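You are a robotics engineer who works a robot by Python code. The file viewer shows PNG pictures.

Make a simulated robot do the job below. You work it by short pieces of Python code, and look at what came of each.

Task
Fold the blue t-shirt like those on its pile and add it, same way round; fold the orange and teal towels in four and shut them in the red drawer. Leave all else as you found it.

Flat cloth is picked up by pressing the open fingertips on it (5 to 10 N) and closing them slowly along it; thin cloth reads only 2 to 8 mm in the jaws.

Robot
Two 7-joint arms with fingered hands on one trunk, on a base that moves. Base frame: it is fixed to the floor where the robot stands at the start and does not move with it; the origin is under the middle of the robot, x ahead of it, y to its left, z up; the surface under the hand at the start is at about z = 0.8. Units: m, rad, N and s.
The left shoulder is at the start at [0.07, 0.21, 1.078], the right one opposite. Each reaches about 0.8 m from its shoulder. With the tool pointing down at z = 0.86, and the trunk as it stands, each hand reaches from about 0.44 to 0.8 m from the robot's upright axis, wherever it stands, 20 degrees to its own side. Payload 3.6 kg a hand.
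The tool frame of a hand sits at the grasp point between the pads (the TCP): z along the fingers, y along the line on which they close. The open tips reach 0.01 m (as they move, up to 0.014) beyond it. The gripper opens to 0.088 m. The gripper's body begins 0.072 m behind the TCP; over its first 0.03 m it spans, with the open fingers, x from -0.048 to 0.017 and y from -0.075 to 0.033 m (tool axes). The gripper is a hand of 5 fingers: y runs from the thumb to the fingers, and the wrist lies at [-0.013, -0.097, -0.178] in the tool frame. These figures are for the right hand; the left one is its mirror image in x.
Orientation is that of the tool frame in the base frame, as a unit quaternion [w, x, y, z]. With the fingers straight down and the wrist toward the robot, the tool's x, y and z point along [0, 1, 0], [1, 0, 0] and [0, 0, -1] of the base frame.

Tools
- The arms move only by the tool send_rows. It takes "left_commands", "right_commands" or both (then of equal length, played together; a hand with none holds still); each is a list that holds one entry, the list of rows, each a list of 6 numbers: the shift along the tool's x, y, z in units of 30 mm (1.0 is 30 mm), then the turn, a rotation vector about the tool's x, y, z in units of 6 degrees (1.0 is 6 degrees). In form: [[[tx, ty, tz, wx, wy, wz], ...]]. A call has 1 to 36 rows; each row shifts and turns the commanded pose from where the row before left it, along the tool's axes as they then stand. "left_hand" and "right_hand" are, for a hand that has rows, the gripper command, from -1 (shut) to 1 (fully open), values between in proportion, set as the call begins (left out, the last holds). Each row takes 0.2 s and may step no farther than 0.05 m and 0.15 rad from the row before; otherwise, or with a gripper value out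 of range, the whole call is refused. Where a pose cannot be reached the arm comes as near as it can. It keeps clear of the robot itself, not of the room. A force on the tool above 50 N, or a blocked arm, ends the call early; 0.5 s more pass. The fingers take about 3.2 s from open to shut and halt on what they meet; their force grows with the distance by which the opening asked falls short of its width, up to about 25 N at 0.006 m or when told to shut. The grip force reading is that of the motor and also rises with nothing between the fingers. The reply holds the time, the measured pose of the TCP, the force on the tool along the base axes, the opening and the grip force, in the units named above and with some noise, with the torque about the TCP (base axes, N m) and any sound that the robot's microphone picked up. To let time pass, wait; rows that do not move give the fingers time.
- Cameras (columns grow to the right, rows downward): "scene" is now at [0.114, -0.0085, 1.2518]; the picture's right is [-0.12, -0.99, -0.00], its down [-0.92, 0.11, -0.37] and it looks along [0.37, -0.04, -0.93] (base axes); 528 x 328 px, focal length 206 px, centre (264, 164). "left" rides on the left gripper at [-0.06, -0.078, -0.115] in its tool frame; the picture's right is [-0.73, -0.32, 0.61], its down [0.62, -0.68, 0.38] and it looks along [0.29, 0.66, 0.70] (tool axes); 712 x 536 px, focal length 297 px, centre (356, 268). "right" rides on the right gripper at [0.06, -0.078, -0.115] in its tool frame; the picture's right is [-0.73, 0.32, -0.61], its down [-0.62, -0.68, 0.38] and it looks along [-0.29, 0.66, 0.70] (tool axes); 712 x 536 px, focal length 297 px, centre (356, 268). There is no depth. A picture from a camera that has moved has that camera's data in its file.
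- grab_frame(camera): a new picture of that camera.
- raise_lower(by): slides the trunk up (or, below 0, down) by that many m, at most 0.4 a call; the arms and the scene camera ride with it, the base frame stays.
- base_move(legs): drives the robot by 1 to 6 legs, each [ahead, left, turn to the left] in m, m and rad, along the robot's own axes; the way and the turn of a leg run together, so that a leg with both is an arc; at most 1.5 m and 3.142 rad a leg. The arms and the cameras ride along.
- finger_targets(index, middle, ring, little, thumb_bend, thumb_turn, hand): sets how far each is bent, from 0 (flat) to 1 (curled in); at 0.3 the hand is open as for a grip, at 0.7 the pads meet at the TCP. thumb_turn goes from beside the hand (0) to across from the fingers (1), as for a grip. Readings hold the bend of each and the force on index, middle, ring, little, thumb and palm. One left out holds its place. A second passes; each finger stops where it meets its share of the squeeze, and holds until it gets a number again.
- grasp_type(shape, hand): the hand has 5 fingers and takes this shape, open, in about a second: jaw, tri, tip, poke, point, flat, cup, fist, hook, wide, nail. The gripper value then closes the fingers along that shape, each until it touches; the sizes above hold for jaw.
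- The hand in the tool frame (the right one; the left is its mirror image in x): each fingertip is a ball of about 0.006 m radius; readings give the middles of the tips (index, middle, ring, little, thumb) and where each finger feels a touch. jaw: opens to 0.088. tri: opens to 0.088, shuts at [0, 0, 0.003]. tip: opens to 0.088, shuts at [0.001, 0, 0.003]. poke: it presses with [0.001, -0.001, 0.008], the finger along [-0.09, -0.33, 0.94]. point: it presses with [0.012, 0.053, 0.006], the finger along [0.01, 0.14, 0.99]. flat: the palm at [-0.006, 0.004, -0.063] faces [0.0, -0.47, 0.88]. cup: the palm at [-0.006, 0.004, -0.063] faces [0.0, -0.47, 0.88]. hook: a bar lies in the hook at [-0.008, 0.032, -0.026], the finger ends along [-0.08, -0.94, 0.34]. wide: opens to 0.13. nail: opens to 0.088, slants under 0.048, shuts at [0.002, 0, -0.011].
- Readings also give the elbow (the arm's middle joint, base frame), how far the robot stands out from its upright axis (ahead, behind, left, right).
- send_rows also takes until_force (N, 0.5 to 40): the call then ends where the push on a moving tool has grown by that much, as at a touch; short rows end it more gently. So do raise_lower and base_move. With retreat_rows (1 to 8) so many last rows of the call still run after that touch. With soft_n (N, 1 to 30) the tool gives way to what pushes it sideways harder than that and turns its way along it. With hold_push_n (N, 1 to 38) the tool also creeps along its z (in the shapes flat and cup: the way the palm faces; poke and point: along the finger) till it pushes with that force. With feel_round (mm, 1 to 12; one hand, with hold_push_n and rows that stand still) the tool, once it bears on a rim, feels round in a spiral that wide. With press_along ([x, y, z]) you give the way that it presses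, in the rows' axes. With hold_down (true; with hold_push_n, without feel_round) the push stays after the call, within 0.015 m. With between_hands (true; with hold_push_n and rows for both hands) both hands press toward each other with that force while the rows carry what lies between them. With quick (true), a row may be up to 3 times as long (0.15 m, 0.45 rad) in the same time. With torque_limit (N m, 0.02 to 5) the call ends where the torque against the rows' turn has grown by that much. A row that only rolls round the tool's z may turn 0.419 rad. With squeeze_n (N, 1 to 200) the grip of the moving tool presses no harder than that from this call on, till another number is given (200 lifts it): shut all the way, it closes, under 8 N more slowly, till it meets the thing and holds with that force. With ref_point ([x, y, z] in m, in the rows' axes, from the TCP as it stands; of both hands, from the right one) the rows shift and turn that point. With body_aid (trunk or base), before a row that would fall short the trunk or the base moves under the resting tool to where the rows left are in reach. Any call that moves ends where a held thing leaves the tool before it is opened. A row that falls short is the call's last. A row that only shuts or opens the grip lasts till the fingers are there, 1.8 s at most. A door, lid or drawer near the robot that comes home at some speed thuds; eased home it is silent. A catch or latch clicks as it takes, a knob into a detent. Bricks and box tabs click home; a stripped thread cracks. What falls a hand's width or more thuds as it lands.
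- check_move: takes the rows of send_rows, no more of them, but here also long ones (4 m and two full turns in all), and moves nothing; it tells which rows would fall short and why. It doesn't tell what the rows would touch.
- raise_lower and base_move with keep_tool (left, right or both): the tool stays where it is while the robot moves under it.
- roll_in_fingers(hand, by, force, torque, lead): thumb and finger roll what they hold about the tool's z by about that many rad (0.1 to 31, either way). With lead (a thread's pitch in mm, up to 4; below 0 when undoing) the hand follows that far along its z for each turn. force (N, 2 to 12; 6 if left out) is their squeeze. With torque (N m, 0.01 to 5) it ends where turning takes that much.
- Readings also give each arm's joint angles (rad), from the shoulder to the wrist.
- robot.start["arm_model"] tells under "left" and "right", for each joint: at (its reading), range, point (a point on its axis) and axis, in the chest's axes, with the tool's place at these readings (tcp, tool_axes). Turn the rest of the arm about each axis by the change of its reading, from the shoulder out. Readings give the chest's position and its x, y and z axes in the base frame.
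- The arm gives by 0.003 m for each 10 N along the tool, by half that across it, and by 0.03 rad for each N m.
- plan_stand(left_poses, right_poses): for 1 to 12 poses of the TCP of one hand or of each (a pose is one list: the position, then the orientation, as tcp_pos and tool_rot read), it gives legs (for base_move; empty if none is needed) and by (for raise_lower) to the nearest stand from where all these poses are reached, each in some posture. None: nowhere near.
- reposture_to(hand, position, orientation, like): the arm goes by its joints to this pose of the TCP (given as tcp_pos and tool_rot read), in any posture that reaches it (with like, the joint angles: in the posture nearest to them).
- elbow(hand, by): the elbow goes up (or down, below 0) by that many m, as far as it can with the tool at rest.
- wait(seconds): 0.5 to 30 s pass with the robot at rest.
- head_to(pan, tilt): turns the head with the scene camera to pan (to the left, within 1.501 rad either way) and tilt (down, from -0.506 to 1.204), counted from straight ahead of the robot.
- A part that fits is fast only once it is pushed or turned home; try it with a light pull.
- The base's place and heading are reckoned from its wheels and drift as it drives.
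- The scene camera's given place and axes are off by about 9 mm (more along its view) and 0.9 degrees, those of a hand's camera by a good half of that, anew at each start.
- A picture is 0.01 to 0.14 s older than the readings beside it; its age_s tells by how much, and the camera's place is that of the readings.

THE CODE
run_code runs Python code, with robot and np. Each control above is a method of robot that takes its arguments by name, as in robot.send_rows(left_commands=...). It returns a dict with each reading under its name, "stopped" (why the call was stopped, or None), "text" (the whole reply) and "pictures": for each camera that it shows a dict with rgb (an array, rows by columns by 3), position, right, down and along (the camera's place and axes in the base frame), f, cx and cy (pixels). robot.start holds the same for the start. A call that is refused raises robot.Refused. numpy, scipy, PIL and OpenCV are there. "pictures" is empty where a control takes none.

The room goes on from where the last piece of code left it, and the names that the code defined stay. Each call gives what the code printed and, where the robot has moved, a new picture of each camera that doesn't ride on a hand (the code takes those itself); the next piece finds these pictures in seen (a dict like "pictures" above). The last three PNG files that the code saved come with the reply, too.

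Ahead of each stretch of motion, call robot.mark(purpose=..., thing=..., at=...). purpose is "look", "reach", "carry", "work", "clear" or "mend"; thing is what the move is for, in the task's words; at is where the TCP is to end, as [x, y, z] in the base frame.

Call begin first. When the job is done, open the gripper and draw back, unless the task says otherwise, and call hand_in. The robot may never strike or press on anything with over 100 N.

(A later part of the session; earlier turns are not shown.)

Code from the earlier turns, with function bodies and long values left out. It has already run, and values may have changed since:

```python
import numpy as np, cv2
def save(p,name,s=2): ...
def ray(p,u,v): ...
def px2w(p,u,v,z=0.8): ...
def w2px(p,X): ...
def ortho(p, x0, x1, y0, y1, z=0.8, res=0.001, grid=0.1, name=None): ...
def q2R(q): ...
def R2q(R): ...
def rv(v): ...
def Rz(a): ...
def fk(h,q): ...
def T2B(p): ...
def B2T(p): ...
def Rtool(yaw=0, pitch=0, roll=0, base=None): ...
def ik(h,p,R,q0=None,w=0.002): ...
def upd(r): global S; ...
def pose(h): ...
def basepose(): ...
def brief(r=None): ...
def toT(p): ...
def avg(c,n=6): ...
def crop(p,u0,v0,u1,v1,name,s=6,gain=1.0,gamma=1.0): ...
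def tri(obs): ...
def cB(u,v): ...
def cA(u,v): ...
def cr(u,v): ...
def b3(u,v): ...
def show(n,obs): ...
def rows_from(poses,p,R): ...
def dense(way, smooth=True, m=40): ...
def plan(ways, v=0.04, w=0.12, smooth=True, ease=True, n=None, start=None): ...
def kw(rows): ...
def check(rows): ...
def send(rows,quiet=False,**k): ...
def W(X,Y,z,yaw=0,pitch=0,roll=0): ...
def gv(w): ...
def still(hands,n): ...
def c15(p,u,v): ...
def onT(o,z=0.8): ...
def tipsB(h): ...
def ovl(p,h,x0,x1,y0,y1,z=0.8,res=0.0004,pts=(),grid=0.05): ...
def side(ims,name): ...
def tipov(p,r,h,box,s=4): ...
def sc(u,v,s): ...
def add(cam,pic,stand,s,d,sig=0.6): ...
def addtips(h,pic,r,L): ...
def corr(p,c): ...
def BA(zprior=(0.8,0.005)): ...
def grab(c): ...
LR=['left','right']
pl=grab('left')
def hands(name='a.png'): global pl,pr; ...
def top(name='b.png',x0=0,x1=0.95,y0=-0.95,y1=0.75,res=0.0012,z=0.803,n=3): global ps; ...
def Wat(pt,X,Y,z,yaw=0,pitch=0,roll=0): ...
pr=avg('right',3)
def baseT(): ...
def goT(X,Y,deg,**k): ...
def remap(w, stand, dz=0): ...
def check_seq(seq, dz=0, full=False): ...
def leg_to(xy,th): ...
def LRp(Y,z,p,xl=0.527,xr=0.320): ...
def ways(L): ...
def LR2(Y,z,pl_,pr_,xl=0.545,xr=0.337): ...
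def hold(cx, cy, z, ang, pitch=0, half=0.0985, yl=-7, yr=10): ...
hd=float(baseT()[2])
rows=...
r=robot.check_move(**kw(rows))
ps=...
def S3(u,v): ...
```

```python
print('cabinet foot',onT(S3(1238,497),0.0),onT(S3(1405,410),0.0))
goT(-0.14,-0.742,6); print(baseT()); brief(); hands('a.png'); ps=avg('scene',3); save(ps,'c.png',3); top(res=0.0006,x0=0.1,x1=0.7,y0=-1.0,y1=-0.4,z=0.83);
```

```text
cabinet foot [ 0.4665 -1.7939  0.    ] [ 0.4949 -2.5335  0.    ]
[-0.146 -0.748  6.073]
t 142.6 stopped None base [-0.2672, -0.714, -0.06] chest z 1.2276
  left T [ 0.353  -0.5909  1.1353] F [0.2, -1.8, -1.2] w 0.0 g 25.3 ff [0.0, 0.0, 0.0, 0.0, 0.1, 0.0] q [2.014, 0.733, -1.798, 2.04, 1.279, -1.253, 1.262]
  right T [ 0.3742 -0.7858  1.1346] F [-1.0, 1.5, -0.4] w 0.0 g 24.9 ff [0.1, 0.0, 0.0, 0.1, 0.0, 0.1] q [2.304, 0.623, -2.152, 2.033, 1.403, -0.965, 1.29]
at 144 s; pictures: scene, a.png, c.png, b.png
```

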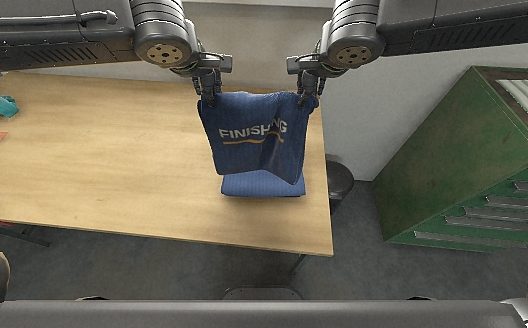

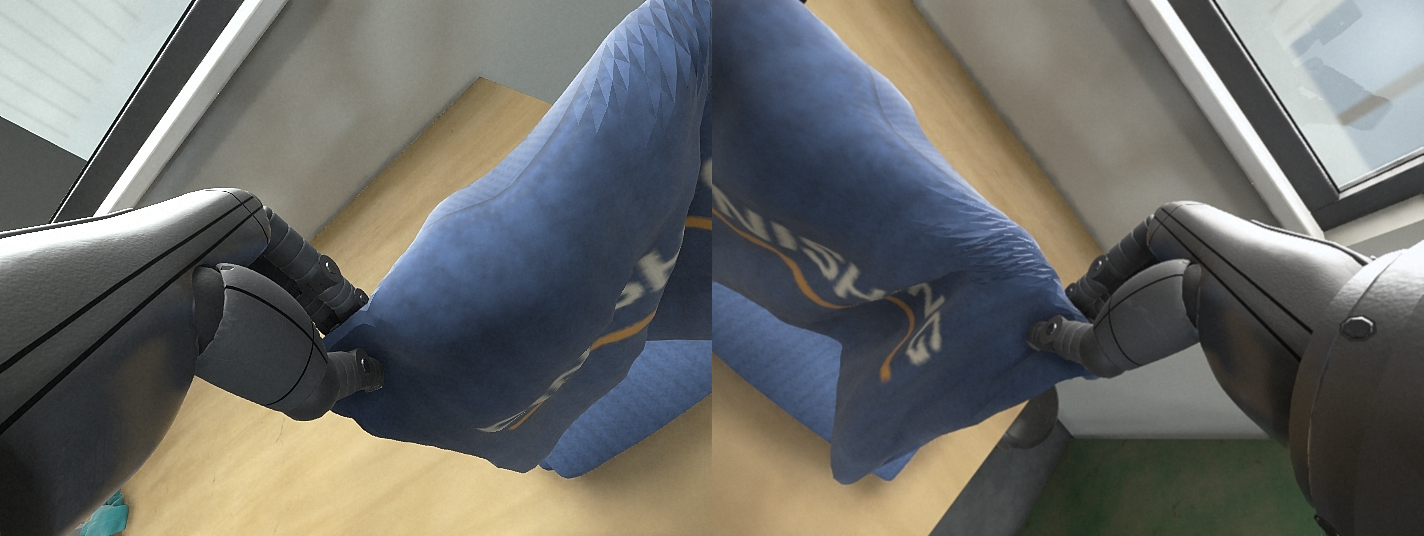

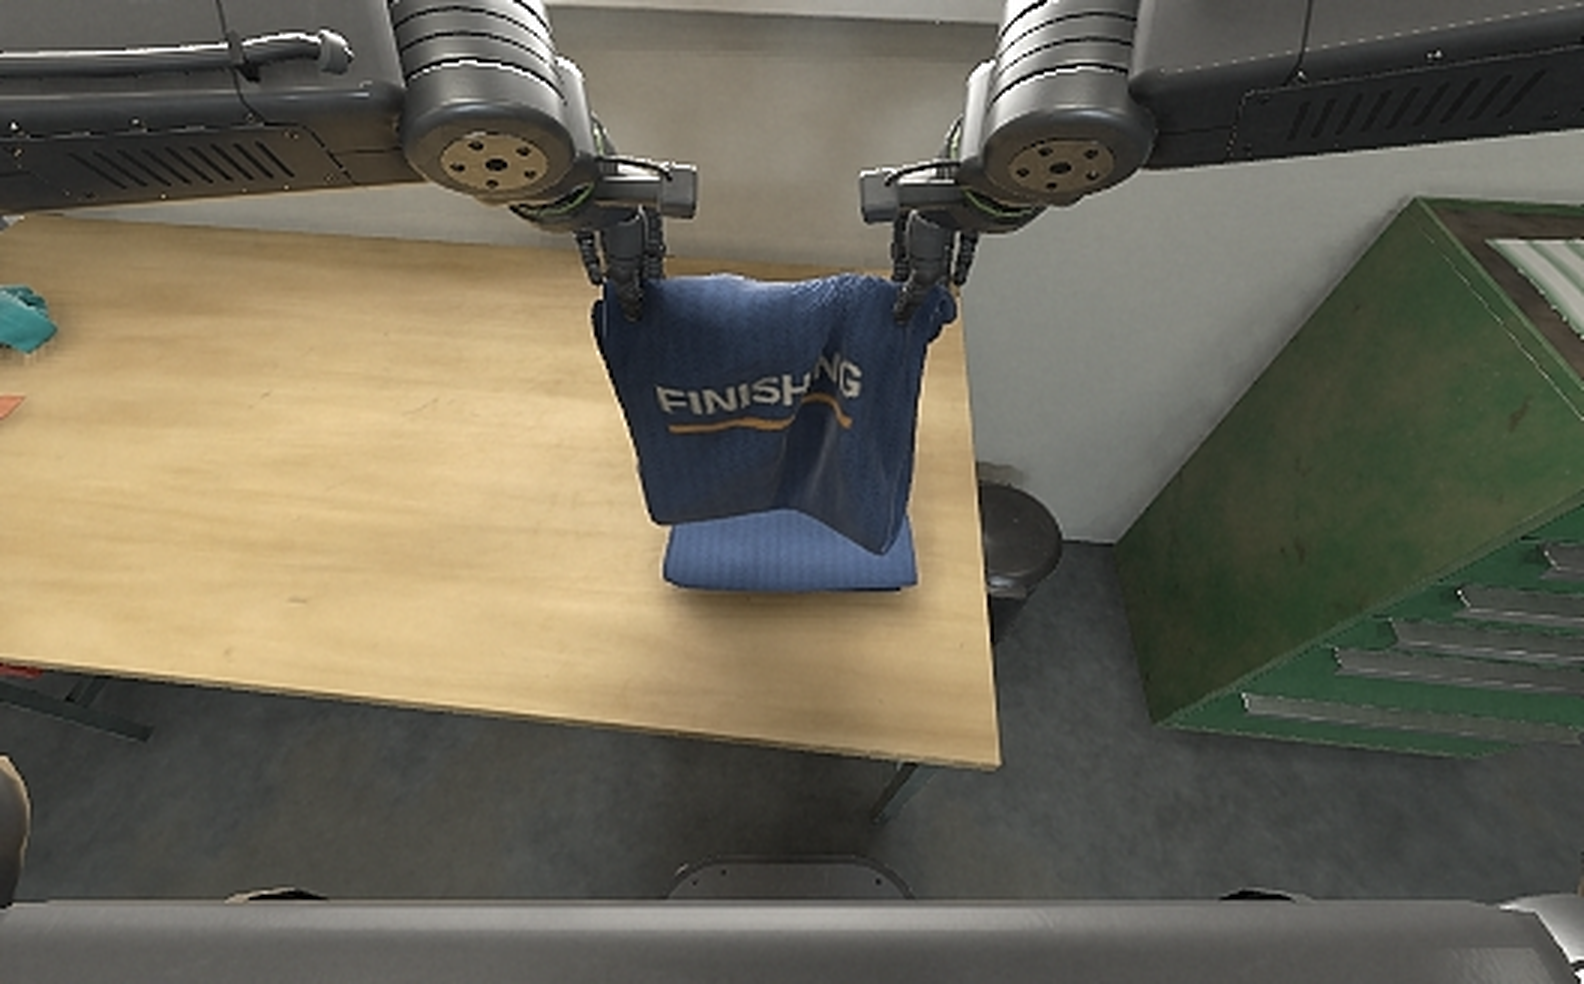

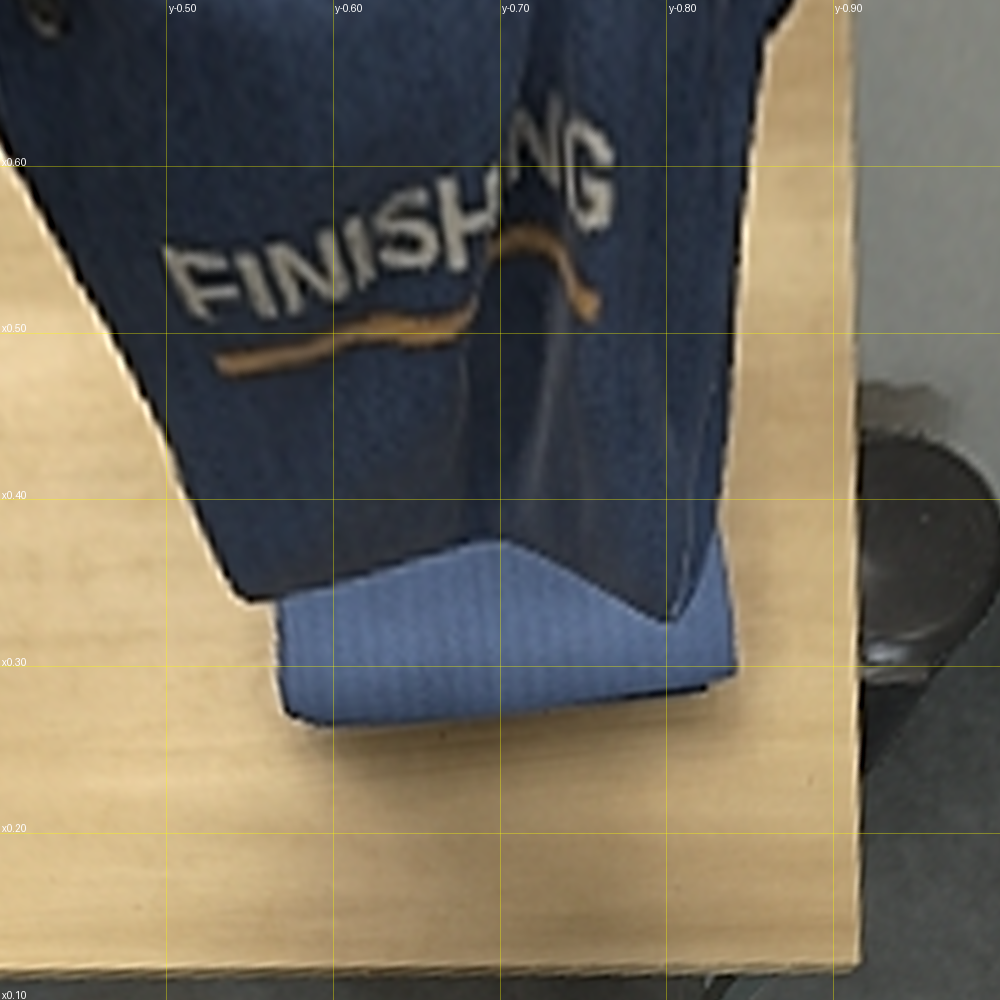

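```python
ang=5.5; e0=np.array([0.279,-0.706]); dv=np.array([np.cos(np.radians(ang)),np.sin(np.radians(ang))])
def onp(s,z,pitch=0,half=0.1015): c=e0+s*dv; return hold(c[0],c[1],z,ang,pitch,half)
robot.mark(purpose="carry", thing="blue t-shirt", at=list(T2B([0.50,-0.585,0.865])))
rows=plan(ways([onp(0.058,1.075),onp(0.085,1.04,2),onp(0.14,0.995,4)]),v=0.018)
r=robot.check_move(**kw(rows)); print(len(rows['left']),r['text'].split('\n')[0])
if 'every row is in reach' in r['text']:
    send(rows); hands('a.png'); ps=avg('scene',3); crop(ps,170,70,370,230,'c.png',6,1.2,0.8); top(res=0.0006,x0=0.1,x1=0.7,y0=-1.0,y1=-0.4,z=0.84)
```

```text
12 every row is in reach
t 147.4 stopped None base [-0.2672, -0.7142, -0.06] chest z 1.2278
  left T [ 0.4078 -0.5936  0.9945] F [-0.8, -2.3, -1.2] w 0.0 g 25.0 ff [0.0, 0.0, 0.0, 0.0, 0.0, 0.0] q [1.751, 0.63, -1.991, 1.88, 0.857, -0.991, 1.428]
  right T [ 0.4277 -0.7949  0.9948] F [-1.3, 2.3, 0.7] w 0.0 g 24.9 ff [0.0, 0.0, 0.0, 0.0, 0.0, 0.0] q [1.881, 0.618, -2.162, 1.895, 0.88, -0.864, 1.475]
["left joints allow a turn about the tool's z of: [0.698, -1.745]", "right joints allow a turn about the tool's z of: [1.745, -0.524]"]
at 149 s; pictures: scene, a.png, c.png, b.png
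```

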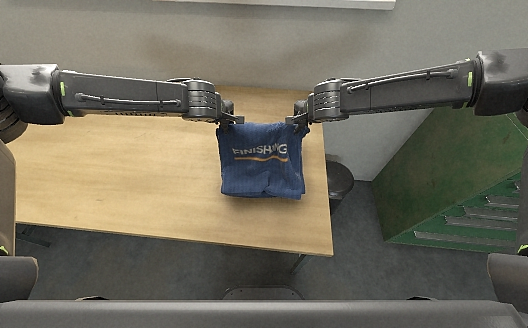

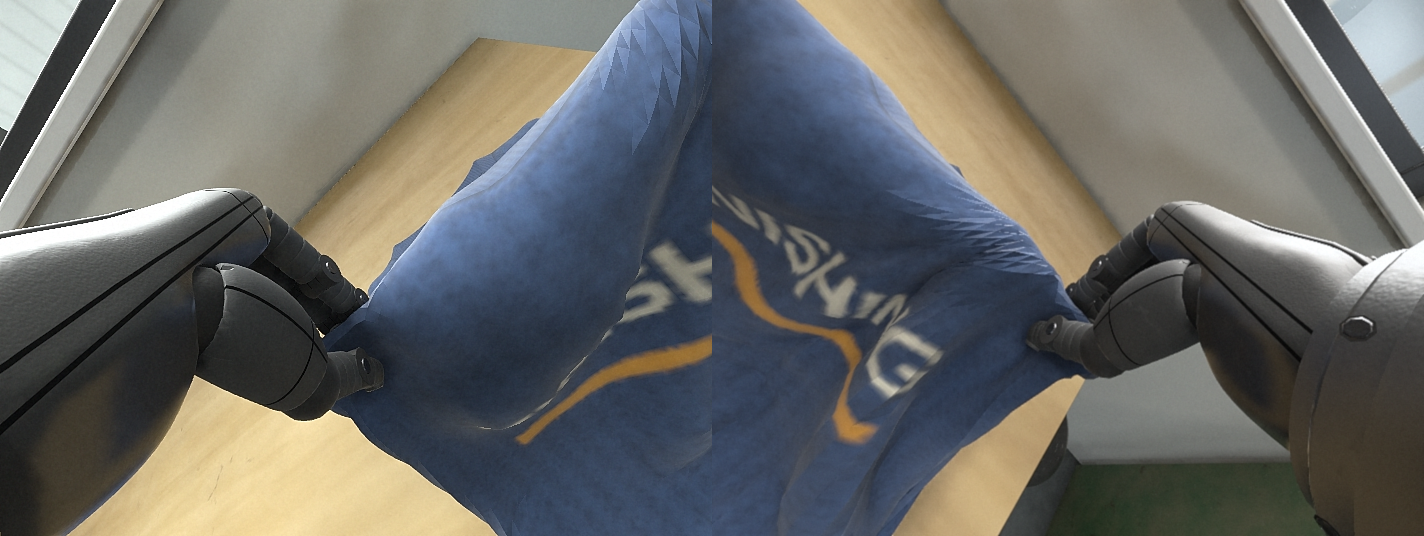

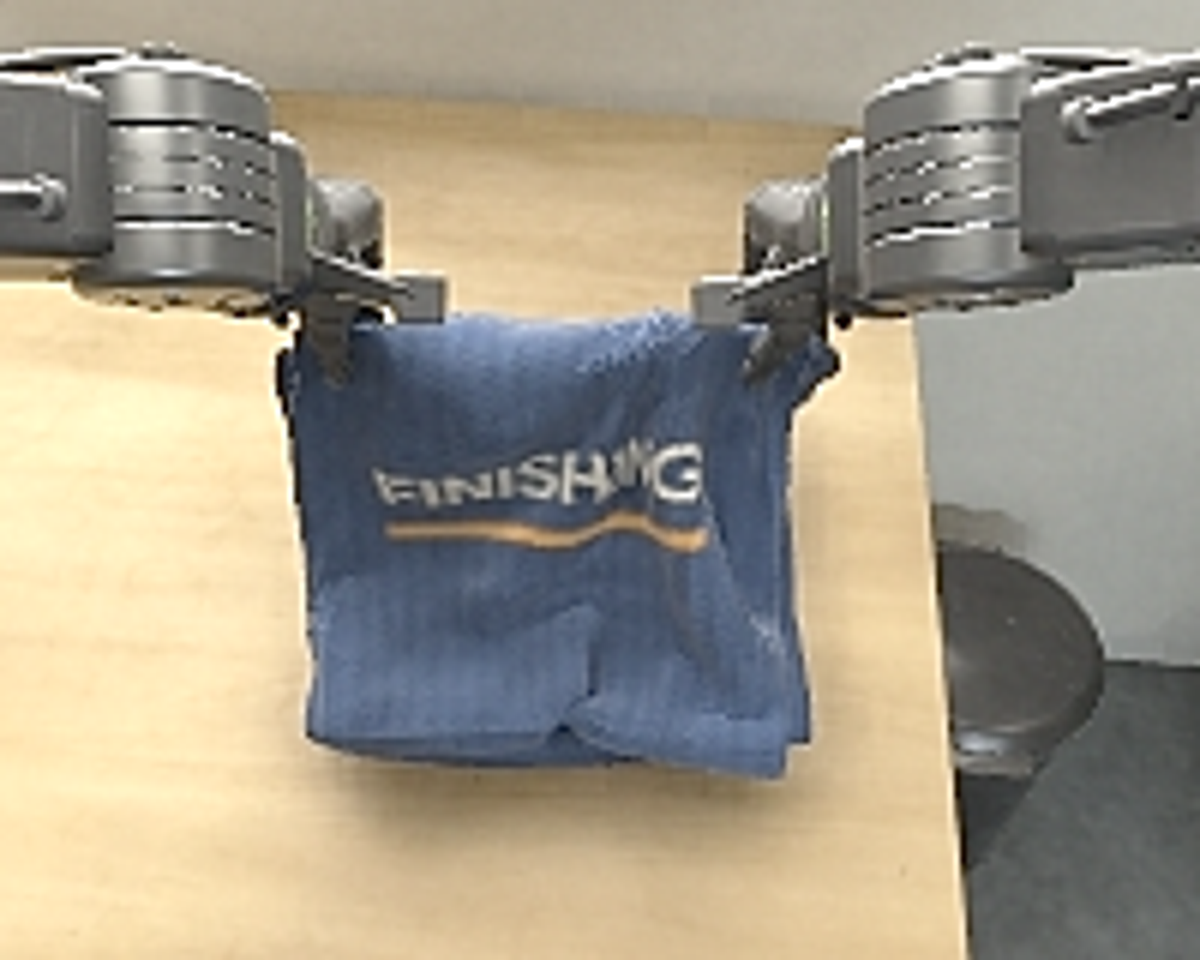

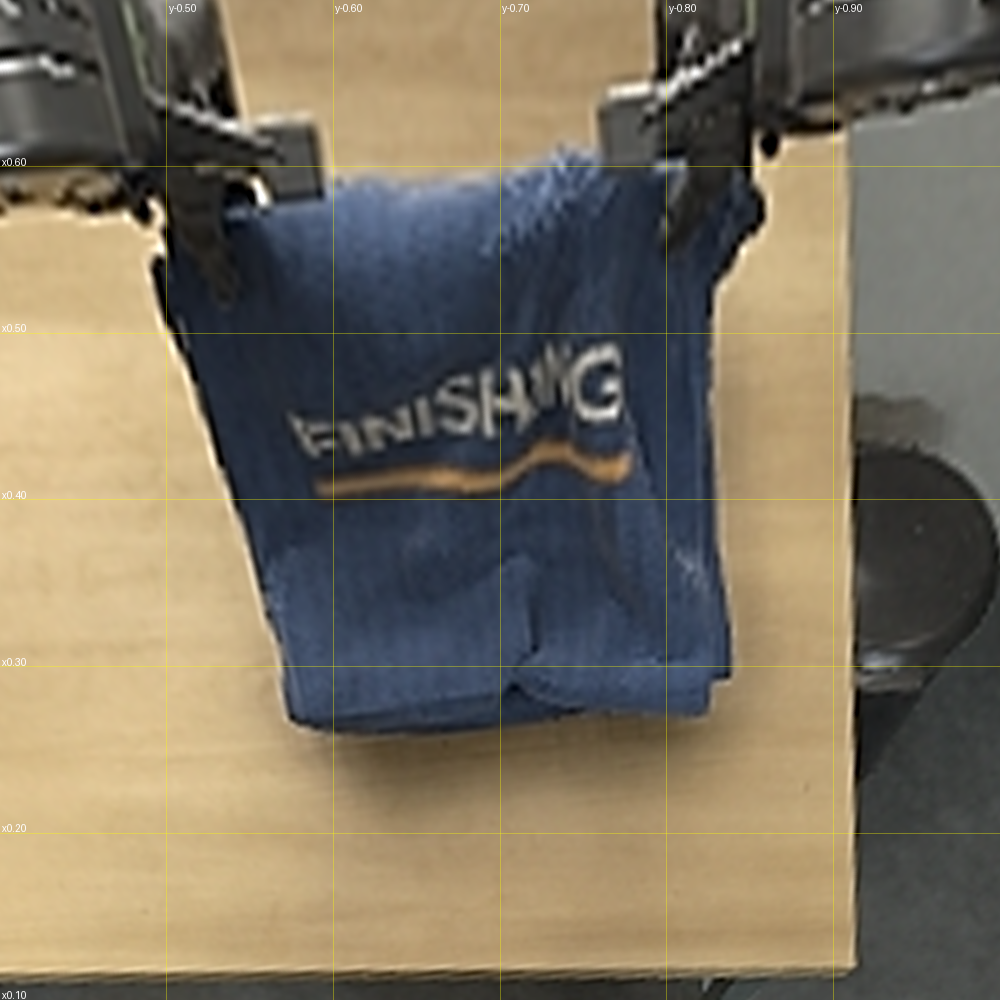

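```python
rows=plan(ways([onp(0.195,0.94,4),onp(0.228,0.89,2),onp(0.238,0.866,0)]),v=0.018)
r=robot.check_move(**kw(rows)); print(len(rows['left']),r['text'].split('\n')[0])
if 'every row is in reach' in r['text']:
    send(rows); hands('a.png'); ps=avg('scene',3); crop(ps,170,70,370,230,'c.png',6,1.2,0.8); top(res=0.0006,x0=0.1,x1=0.7,y0=-1.0,y1=-0.4,z=0.85)
```

```text
11 every row is in reach
t 155.0 stopped None base [-0.2672, -0.7142, -0.06] chest z 1.2276
  left T [ 0.5068 -0.5822  0.8687] F [0.1, -2.5, 0.5] w 0.0 g 25.3 ff [0.0, 0.1, 0.0, 0.1, 0.0, 0.0] q [1.459, 0.335, -2.025, 1.136, 1.026, -0.654, 1.114]
  right T [ 0.5261 -0.7835  0.8681] F [-0.6, 2.2, 2.3] w 0.0 g 25.0 ff [0.0, 0.1, 0.1, 0.0, 0.0, 0.1] q [1.515, 0.342, -2.136, 1.162, 1.068, -0.571, 1.129]
["left joints allow a turn about the tool's z of: [0.175, -1.222]", "right joints allow a turn about the tool's z of: [1.222, -0.175]"]
at 156 s; pictures: scene, a.png, c.png, b.png
```

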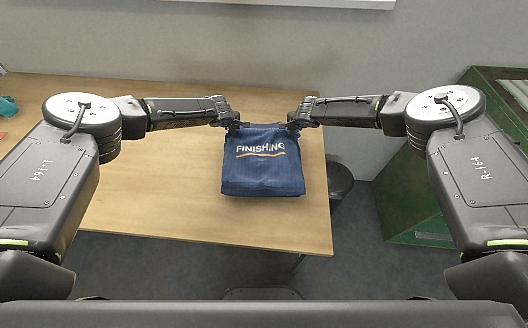

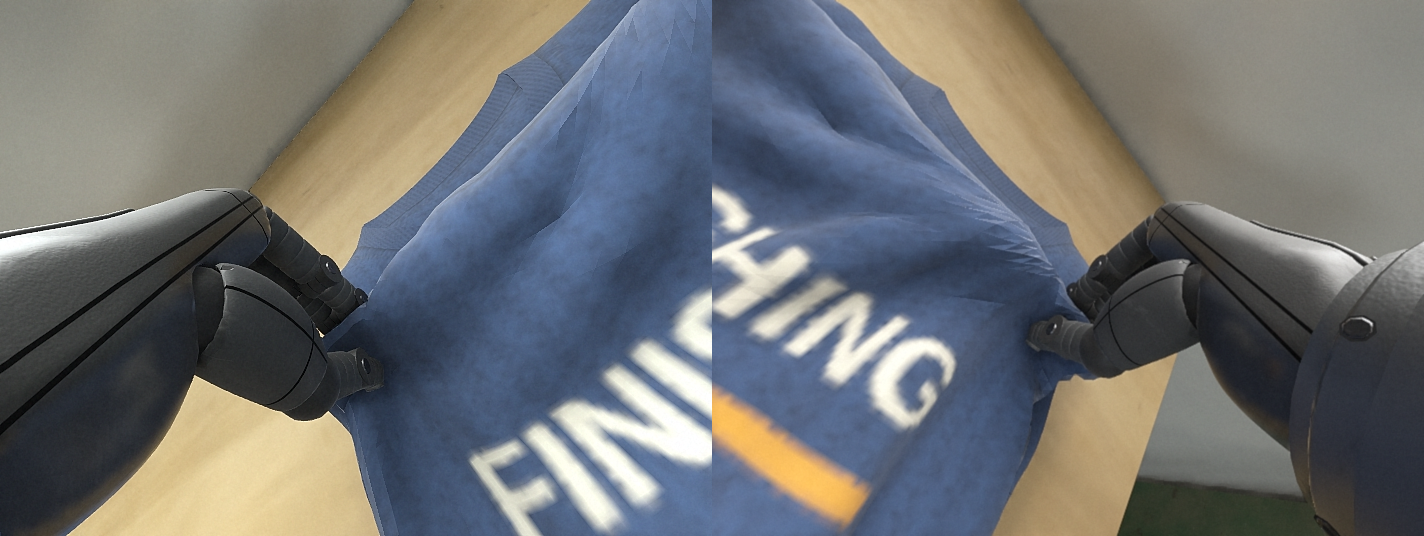

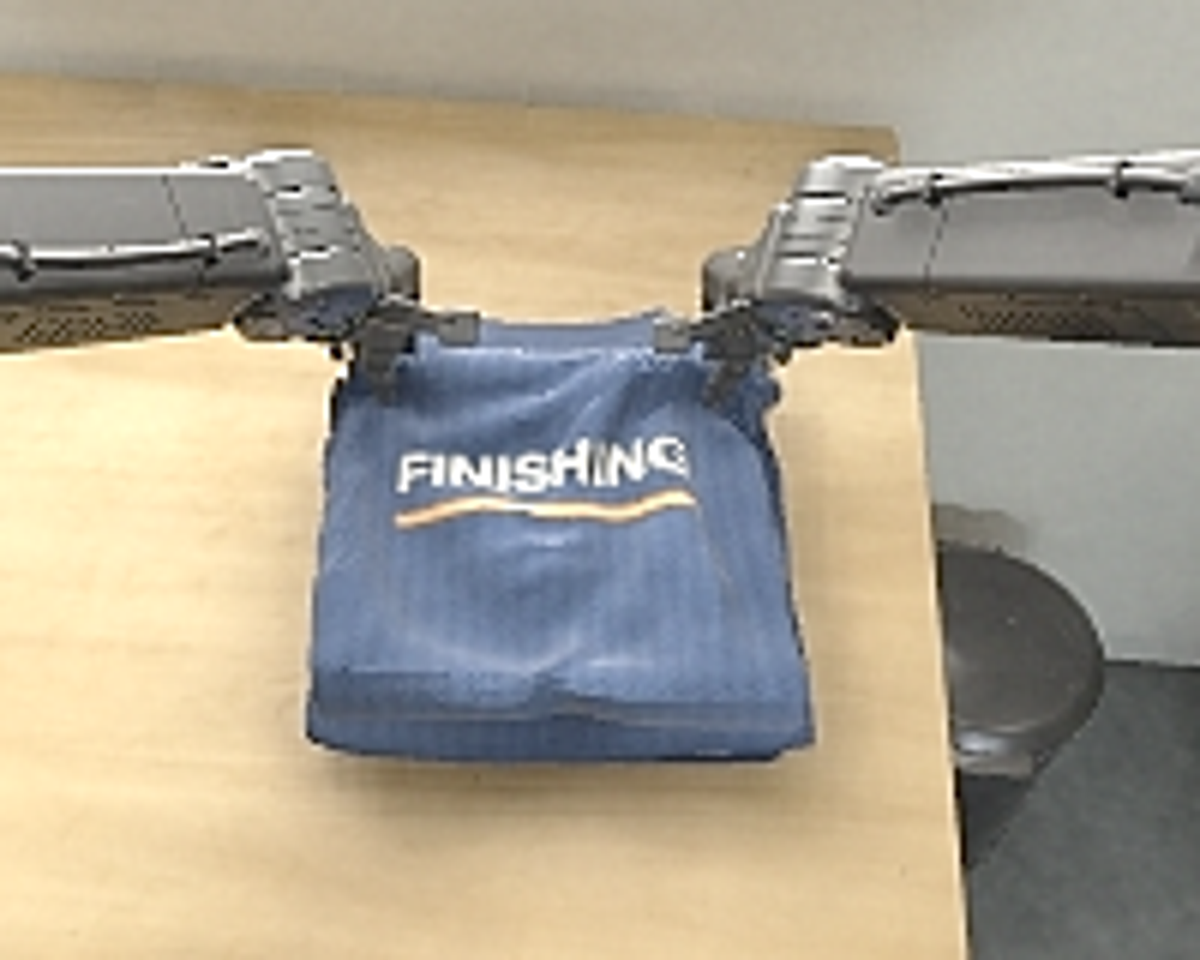

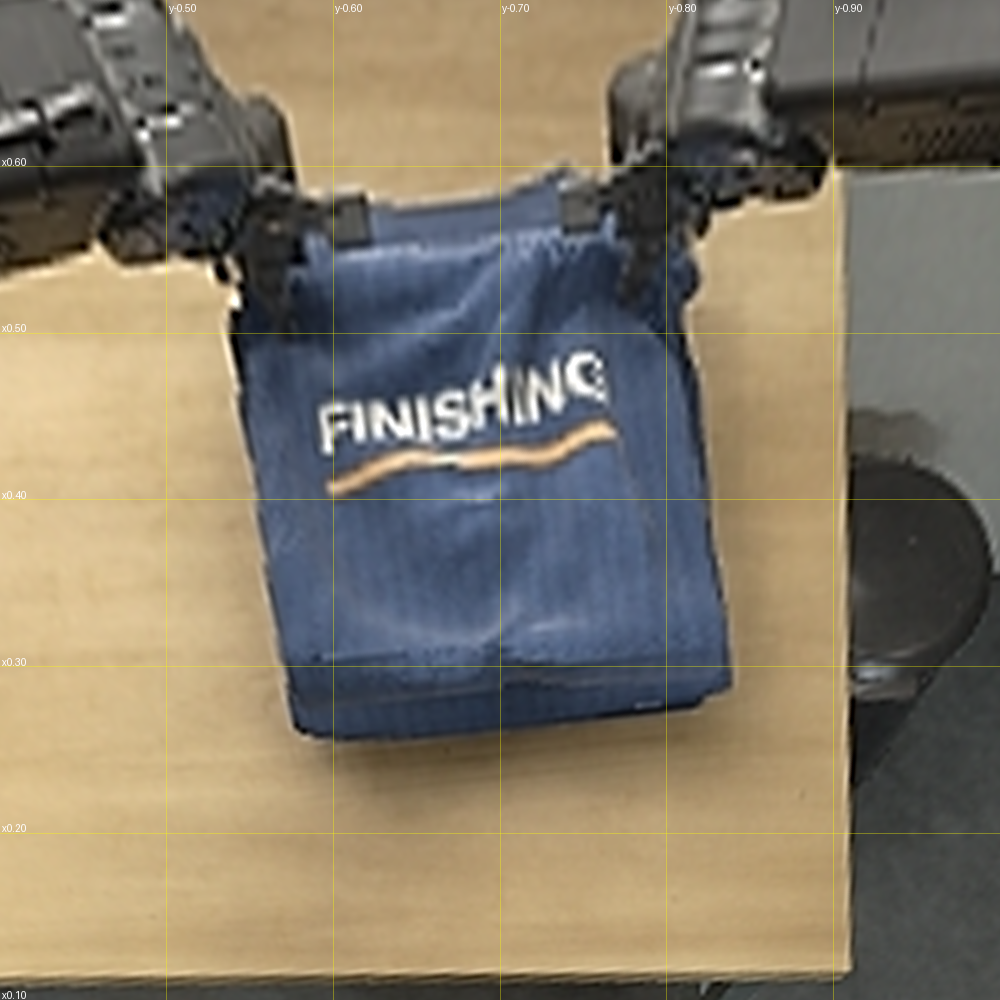

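```python
robot.mark(purpose="clear", thing="blue t-shirt", at=list(T2B([0.54,-0.58,0.87])))
send(plan(ways([onp(0.238,0.864,22,0.1005)]),w=0.1),quiet=True)
send(plan(ways([onp(0.268,0.872,18,0.1005)]),n=12),left_hand=gv(0.075),right_hand=gv(0.075))
hands('a.png'); ps=avg('scene',3); crop(ps,170,70,370,230,'c.png',6,1.2,0.8)
```

```text
t 161.3 stopped None base [-0.2672, -0.7142, -0.06] chest z 1.2268
  left T [ 0.5363 -0.5799  0.8713] F [-0.3, 0.6, -1.1] w 0.076 g 0.0 ff [0.0, 0.1, 0.0, 0.0, 0.1, 0.1] q [1.346, 0.386, -1.941, 1.185, 0.319, -0.611, 1.602]
  right T [ 0.556  -0.78    0.8723] F [-1.2, -0.5, 1.3] w 0.0764 g 0.0 ff [0.1, 0.0, 0.1, 0.0, 0.0, 0.0] q [1.372, 0.412, -1.983, 1.204, 0.318, -0.572, 1.613]
["left joints allow a turn about the tool's z of: [1.222, -1.396]", "right joints allow a turn about the tool's z of: [1.396, -1.222]"]
at 162 s; pictures: scene, a.png, c.png
```

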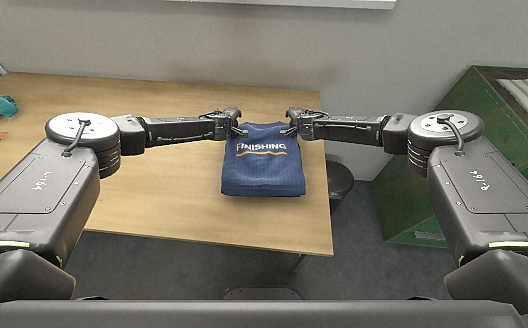

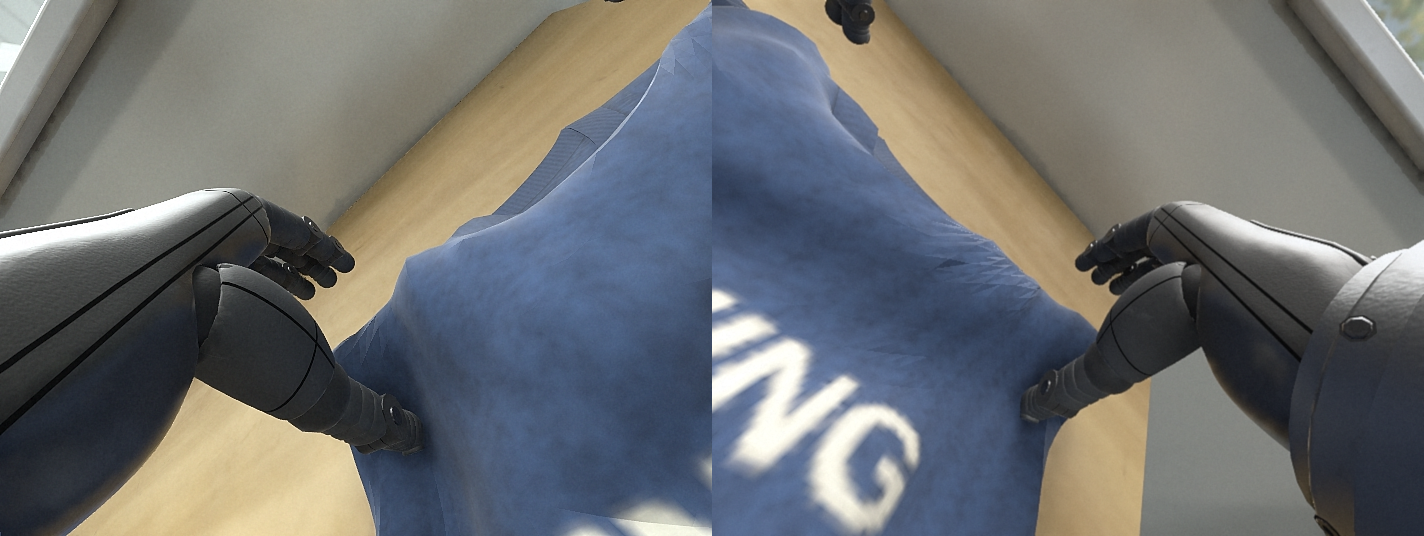

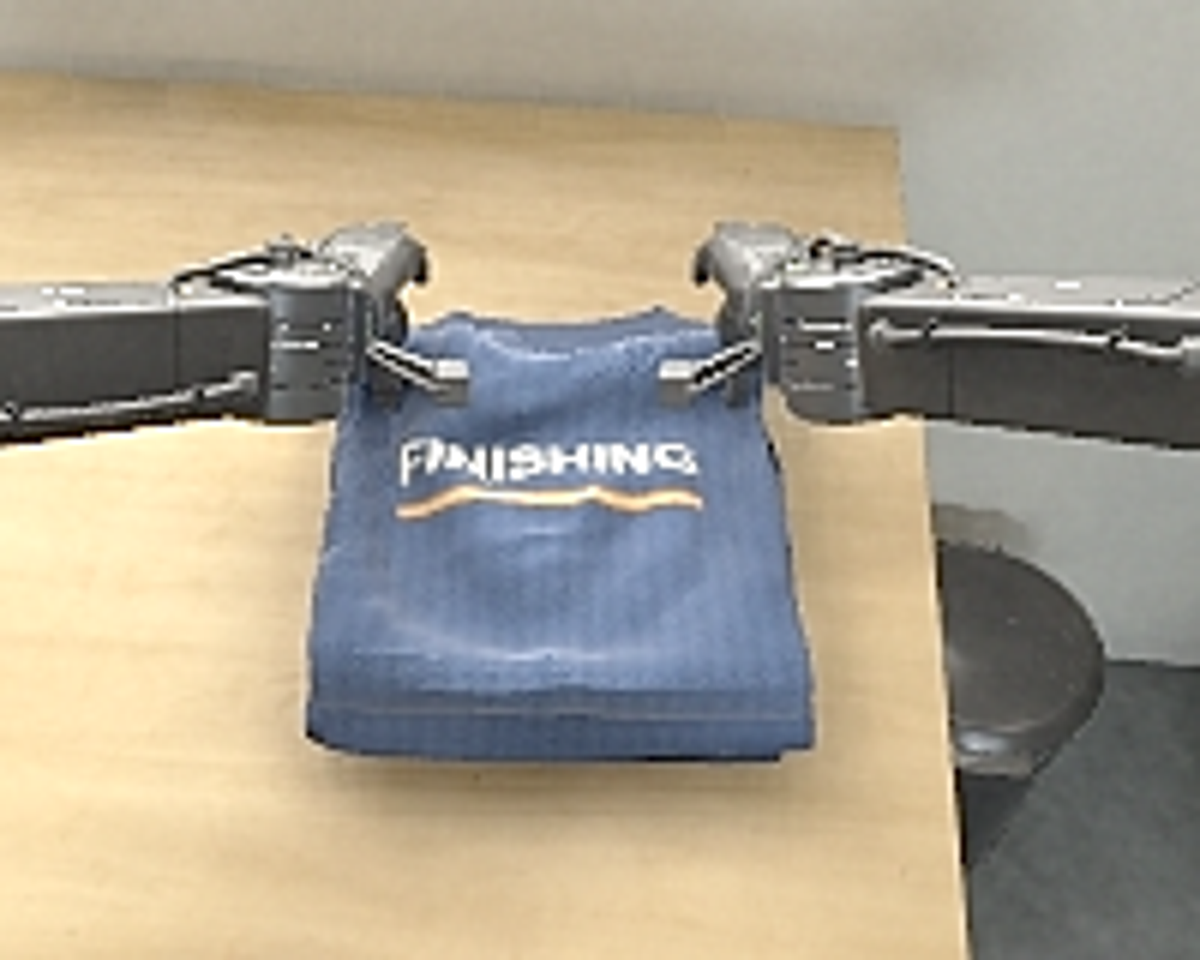

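```python
rows=plan(ways([onp(0.272,0.91,10,0.1),onp(0.305,0.955,-12,0.1)]),v=0.03,w=0.12)
r=robot.check_move(**kw(rows)); print(len(rows['left']),r['text'].split('\n')[0])
if 'every row is in reach' in r['text']:
    send(rows,left_hand=gv(0.046),right_hand=gv(0.046)); hands('a.png'); ps=avg('scene',3); crop(ps,170,70,370,230,'c.png',6,1.2,0.8)
    side([ovl(pl,'left',0.35,0.72,-0.87,-0.5,z=0.85,res=0.0005),ovl(pr,'right',0.35,0.72,-0.87,-0.5,z=0.85,res=0.0005)],'b.png')
```

```text
6 left hand would fall short: row 6 (row 6: the arm is stretched; short by 0.01 m and 0.052 rad; no clear posture reaches the last pose from here; it does with the base 0.1 m ahead and 0.0 to the left; it does with the tool turned by [-0.105, -0.506, 0.0] rad about the base axes; with body_aid the robot looks for a place from which the rows are in reach)
at 165 s; pictures: scene
```

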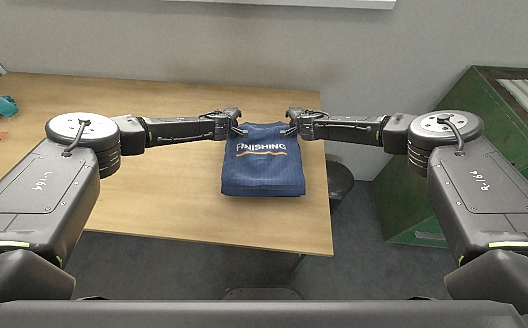

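```python
rows=plan(ways([onp(0.272,0.91,10,0.1),onp(0.298,0.96,-6,0.1)]),v=0.03,w=0.12)
r=robot.check_move(**kw(rows)); print(len(rows['left']),r['text'].split('\n')[0])
if 'every row is in reach' in r['text']:
    send(rows,left_hand=gv(0.046),right_hand=gv(0.046)); hands('a.png'); ps=avg('scene',3); crop(ps,170,70,370,230,'c.png',6,1.2,0.8)
    side([ovl(pl,'left',0.35,0.72,-0.87,-0.5,z=0.85,res=0.0005),ovl(pr,'right',0.35,0.72,-0.87,-0.5,z=0.85,res=0.0005)],'b.png')
```

```text
5 every row is in reach
t 170.0 stopped None base [-0.2672, -0.7142, -0.06] chest z 1.2268
  left T [ 0.5677 -0.5765  0.9592] F [-0.6, 0.2, -0.2] w 0.0452 g 0.0 ff [0.0, 0.0, 0.0, 0.1, 0.0, 0.0] q [1.532, 0.126, -1.899, 0.614, 1.588, -0.84, 0.45]
  right T [ 0.5864 -0.7765  0.9602] F [-0.4, -0.7, 0.8] w 0.0452 g 0.1 ff [0.0, 0.0, 0.0, 0.0, 0.0, 0.1] q [1.567, 0.166, -1.983, 0.674, 1.681, -0.796, 0.412]
["left joints allow a turn about the tool's z of: [0.175, -0.524]", "right joints allow a turn about the tool's z of: [0.524, -0.349]"]
at 170 s; pictures: scene, a.png, c.png, b.png
```

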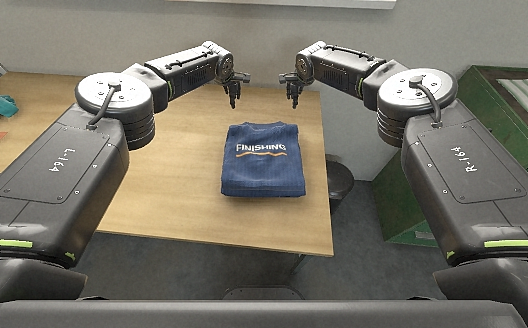

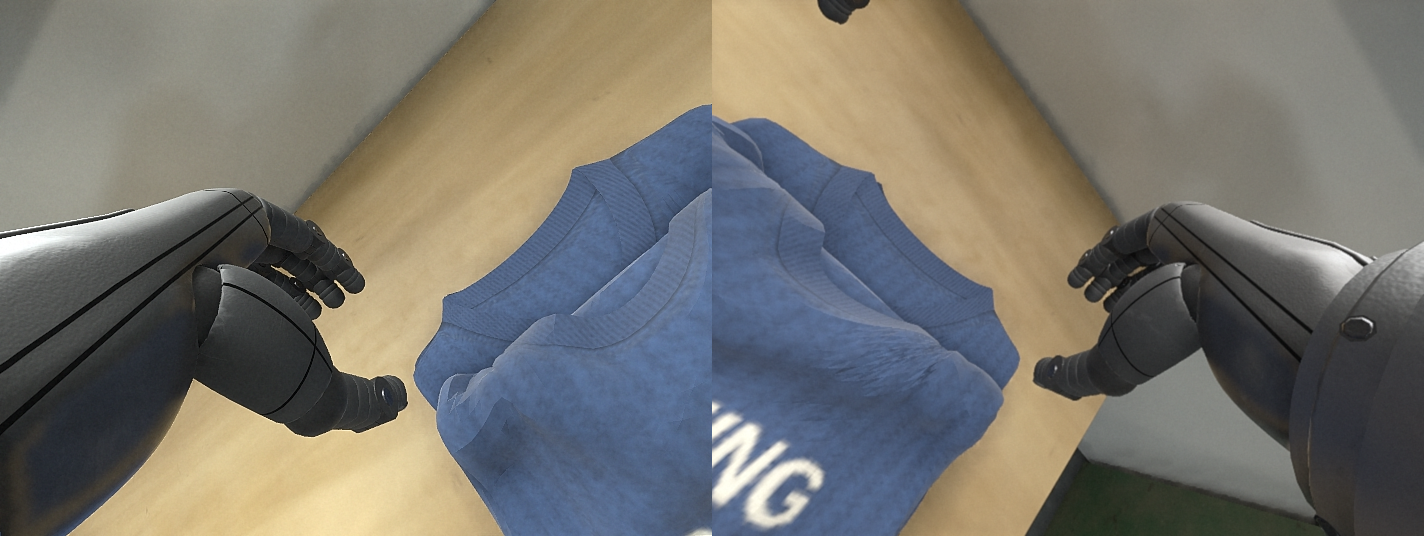

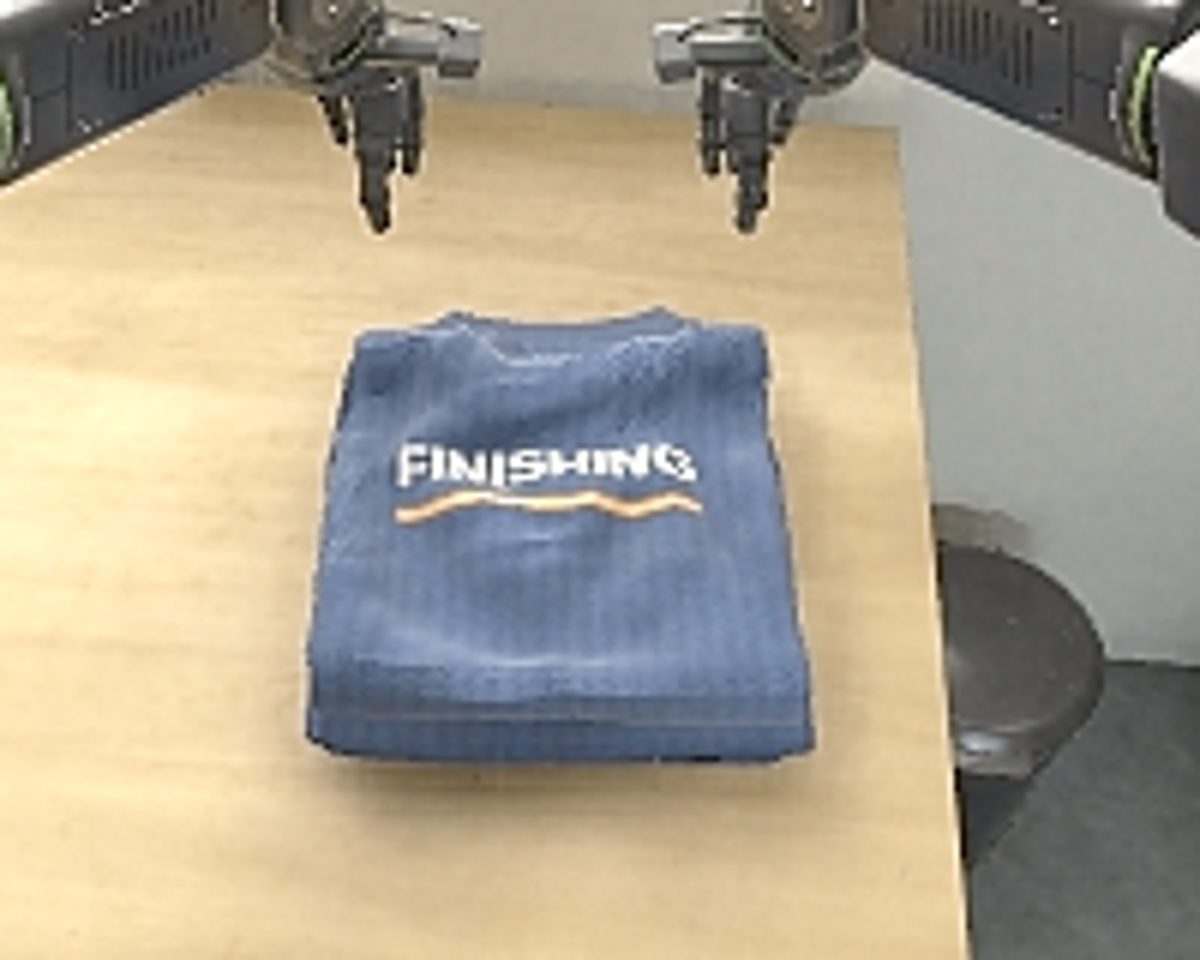

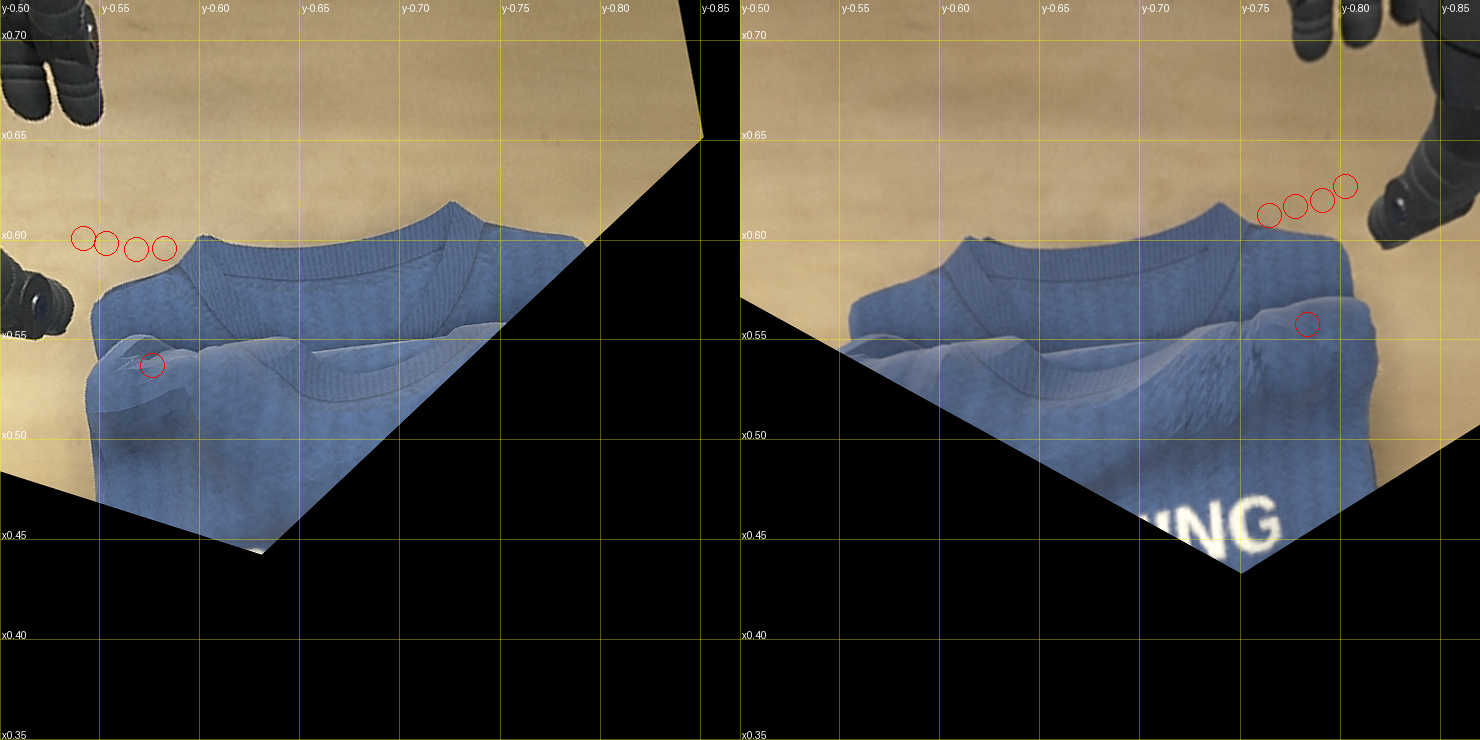

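```python
show('collar V',[(pl,596,348),(pr,108,306)]); show('pile neck R',[(pl,574,167),(pr,279,288)]); show('pile neck L',[(pl,443,297),(pr,164,174)])
b=tuple(baseT())
def onq(s,z,pitch=0,half=0.098): c=e0+s*dv; return hold(c[0],c[1],z,ang,pitch,half,-3,3)
seq=[onq(0.255,0.89,-12),onq(0.255,0.85,-12),onq(0.245,0.90,20),onq(0.225,0.895,38),onq(0.205,0.853,36),onq(0.245,0.85,30),onq(0.245,0.84,0),onq(0.30,0.835,0)]
for dz in [-0.05,-0.08]: check_seq([(b,q) for q in seq],dz)
```

```text
collar V [ 0.529 -0.662  0.756] [0.0004, 0.0004]
pile neck R [ 0.634 -0.74   0.821] [0.0004, 0.0004]
pile neck L [ 0.62  -0.595  0.811] [0.0006, 0.0006]
['every row is in reach']
['every row is in reach']
at 170 s; pictures: scene
```

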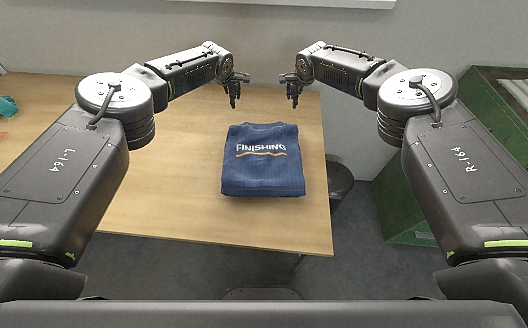

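```python
robot.mark(purpose="mend", thing="blue t-shirt", at=list(onq(0.255,0.85)['left'][0]))
upd(robot.raise_lower(by=-0.05))
rows=plan(ways([onq(0.258,0.89,-12),onq(0.255,0.851,-12)]),v=0.016)
send(rows,left_hand=gv(0.06),right_hand=gv(0.06)); hands('a.png'); ps=avg('scene',3); crop(ps,170,70,370,230,'c.png',6,1.2,0.8)
```

```text
t 173.1 stopped None base [-0.2672, -0.7142, -0.06] chest z 1.1779
  left T [ 0.5214 -0.5836  0.8517] F [0.0, -0.3, -0.1] w 0.0593 g 0.0 ff [0.0, 0.1, 0.0, 0.0, 0.1, 0.0] q [1.508, 0.176, -2.019, 0.805, 1.562, -0.843, 0.682]
  right T [ 0.5413 -0.7794  0.8514] F [-0.4, -0.3, 1.1] w 0.0597 g 0.0 ff [0.0, 0.0, 0.0, 0.0, 0.0, 0.1] q [1.538, 0.194, -2.087, 0.836, 1.613, -0.808, 0.709]
["left joints allow a turn about the tool's z of: [0.524, -0.698]", "right joints allow a turn about the tool's z of: [0.698, -0.698]"]
at 173 s; pictures: scene, a.png, c.png
```

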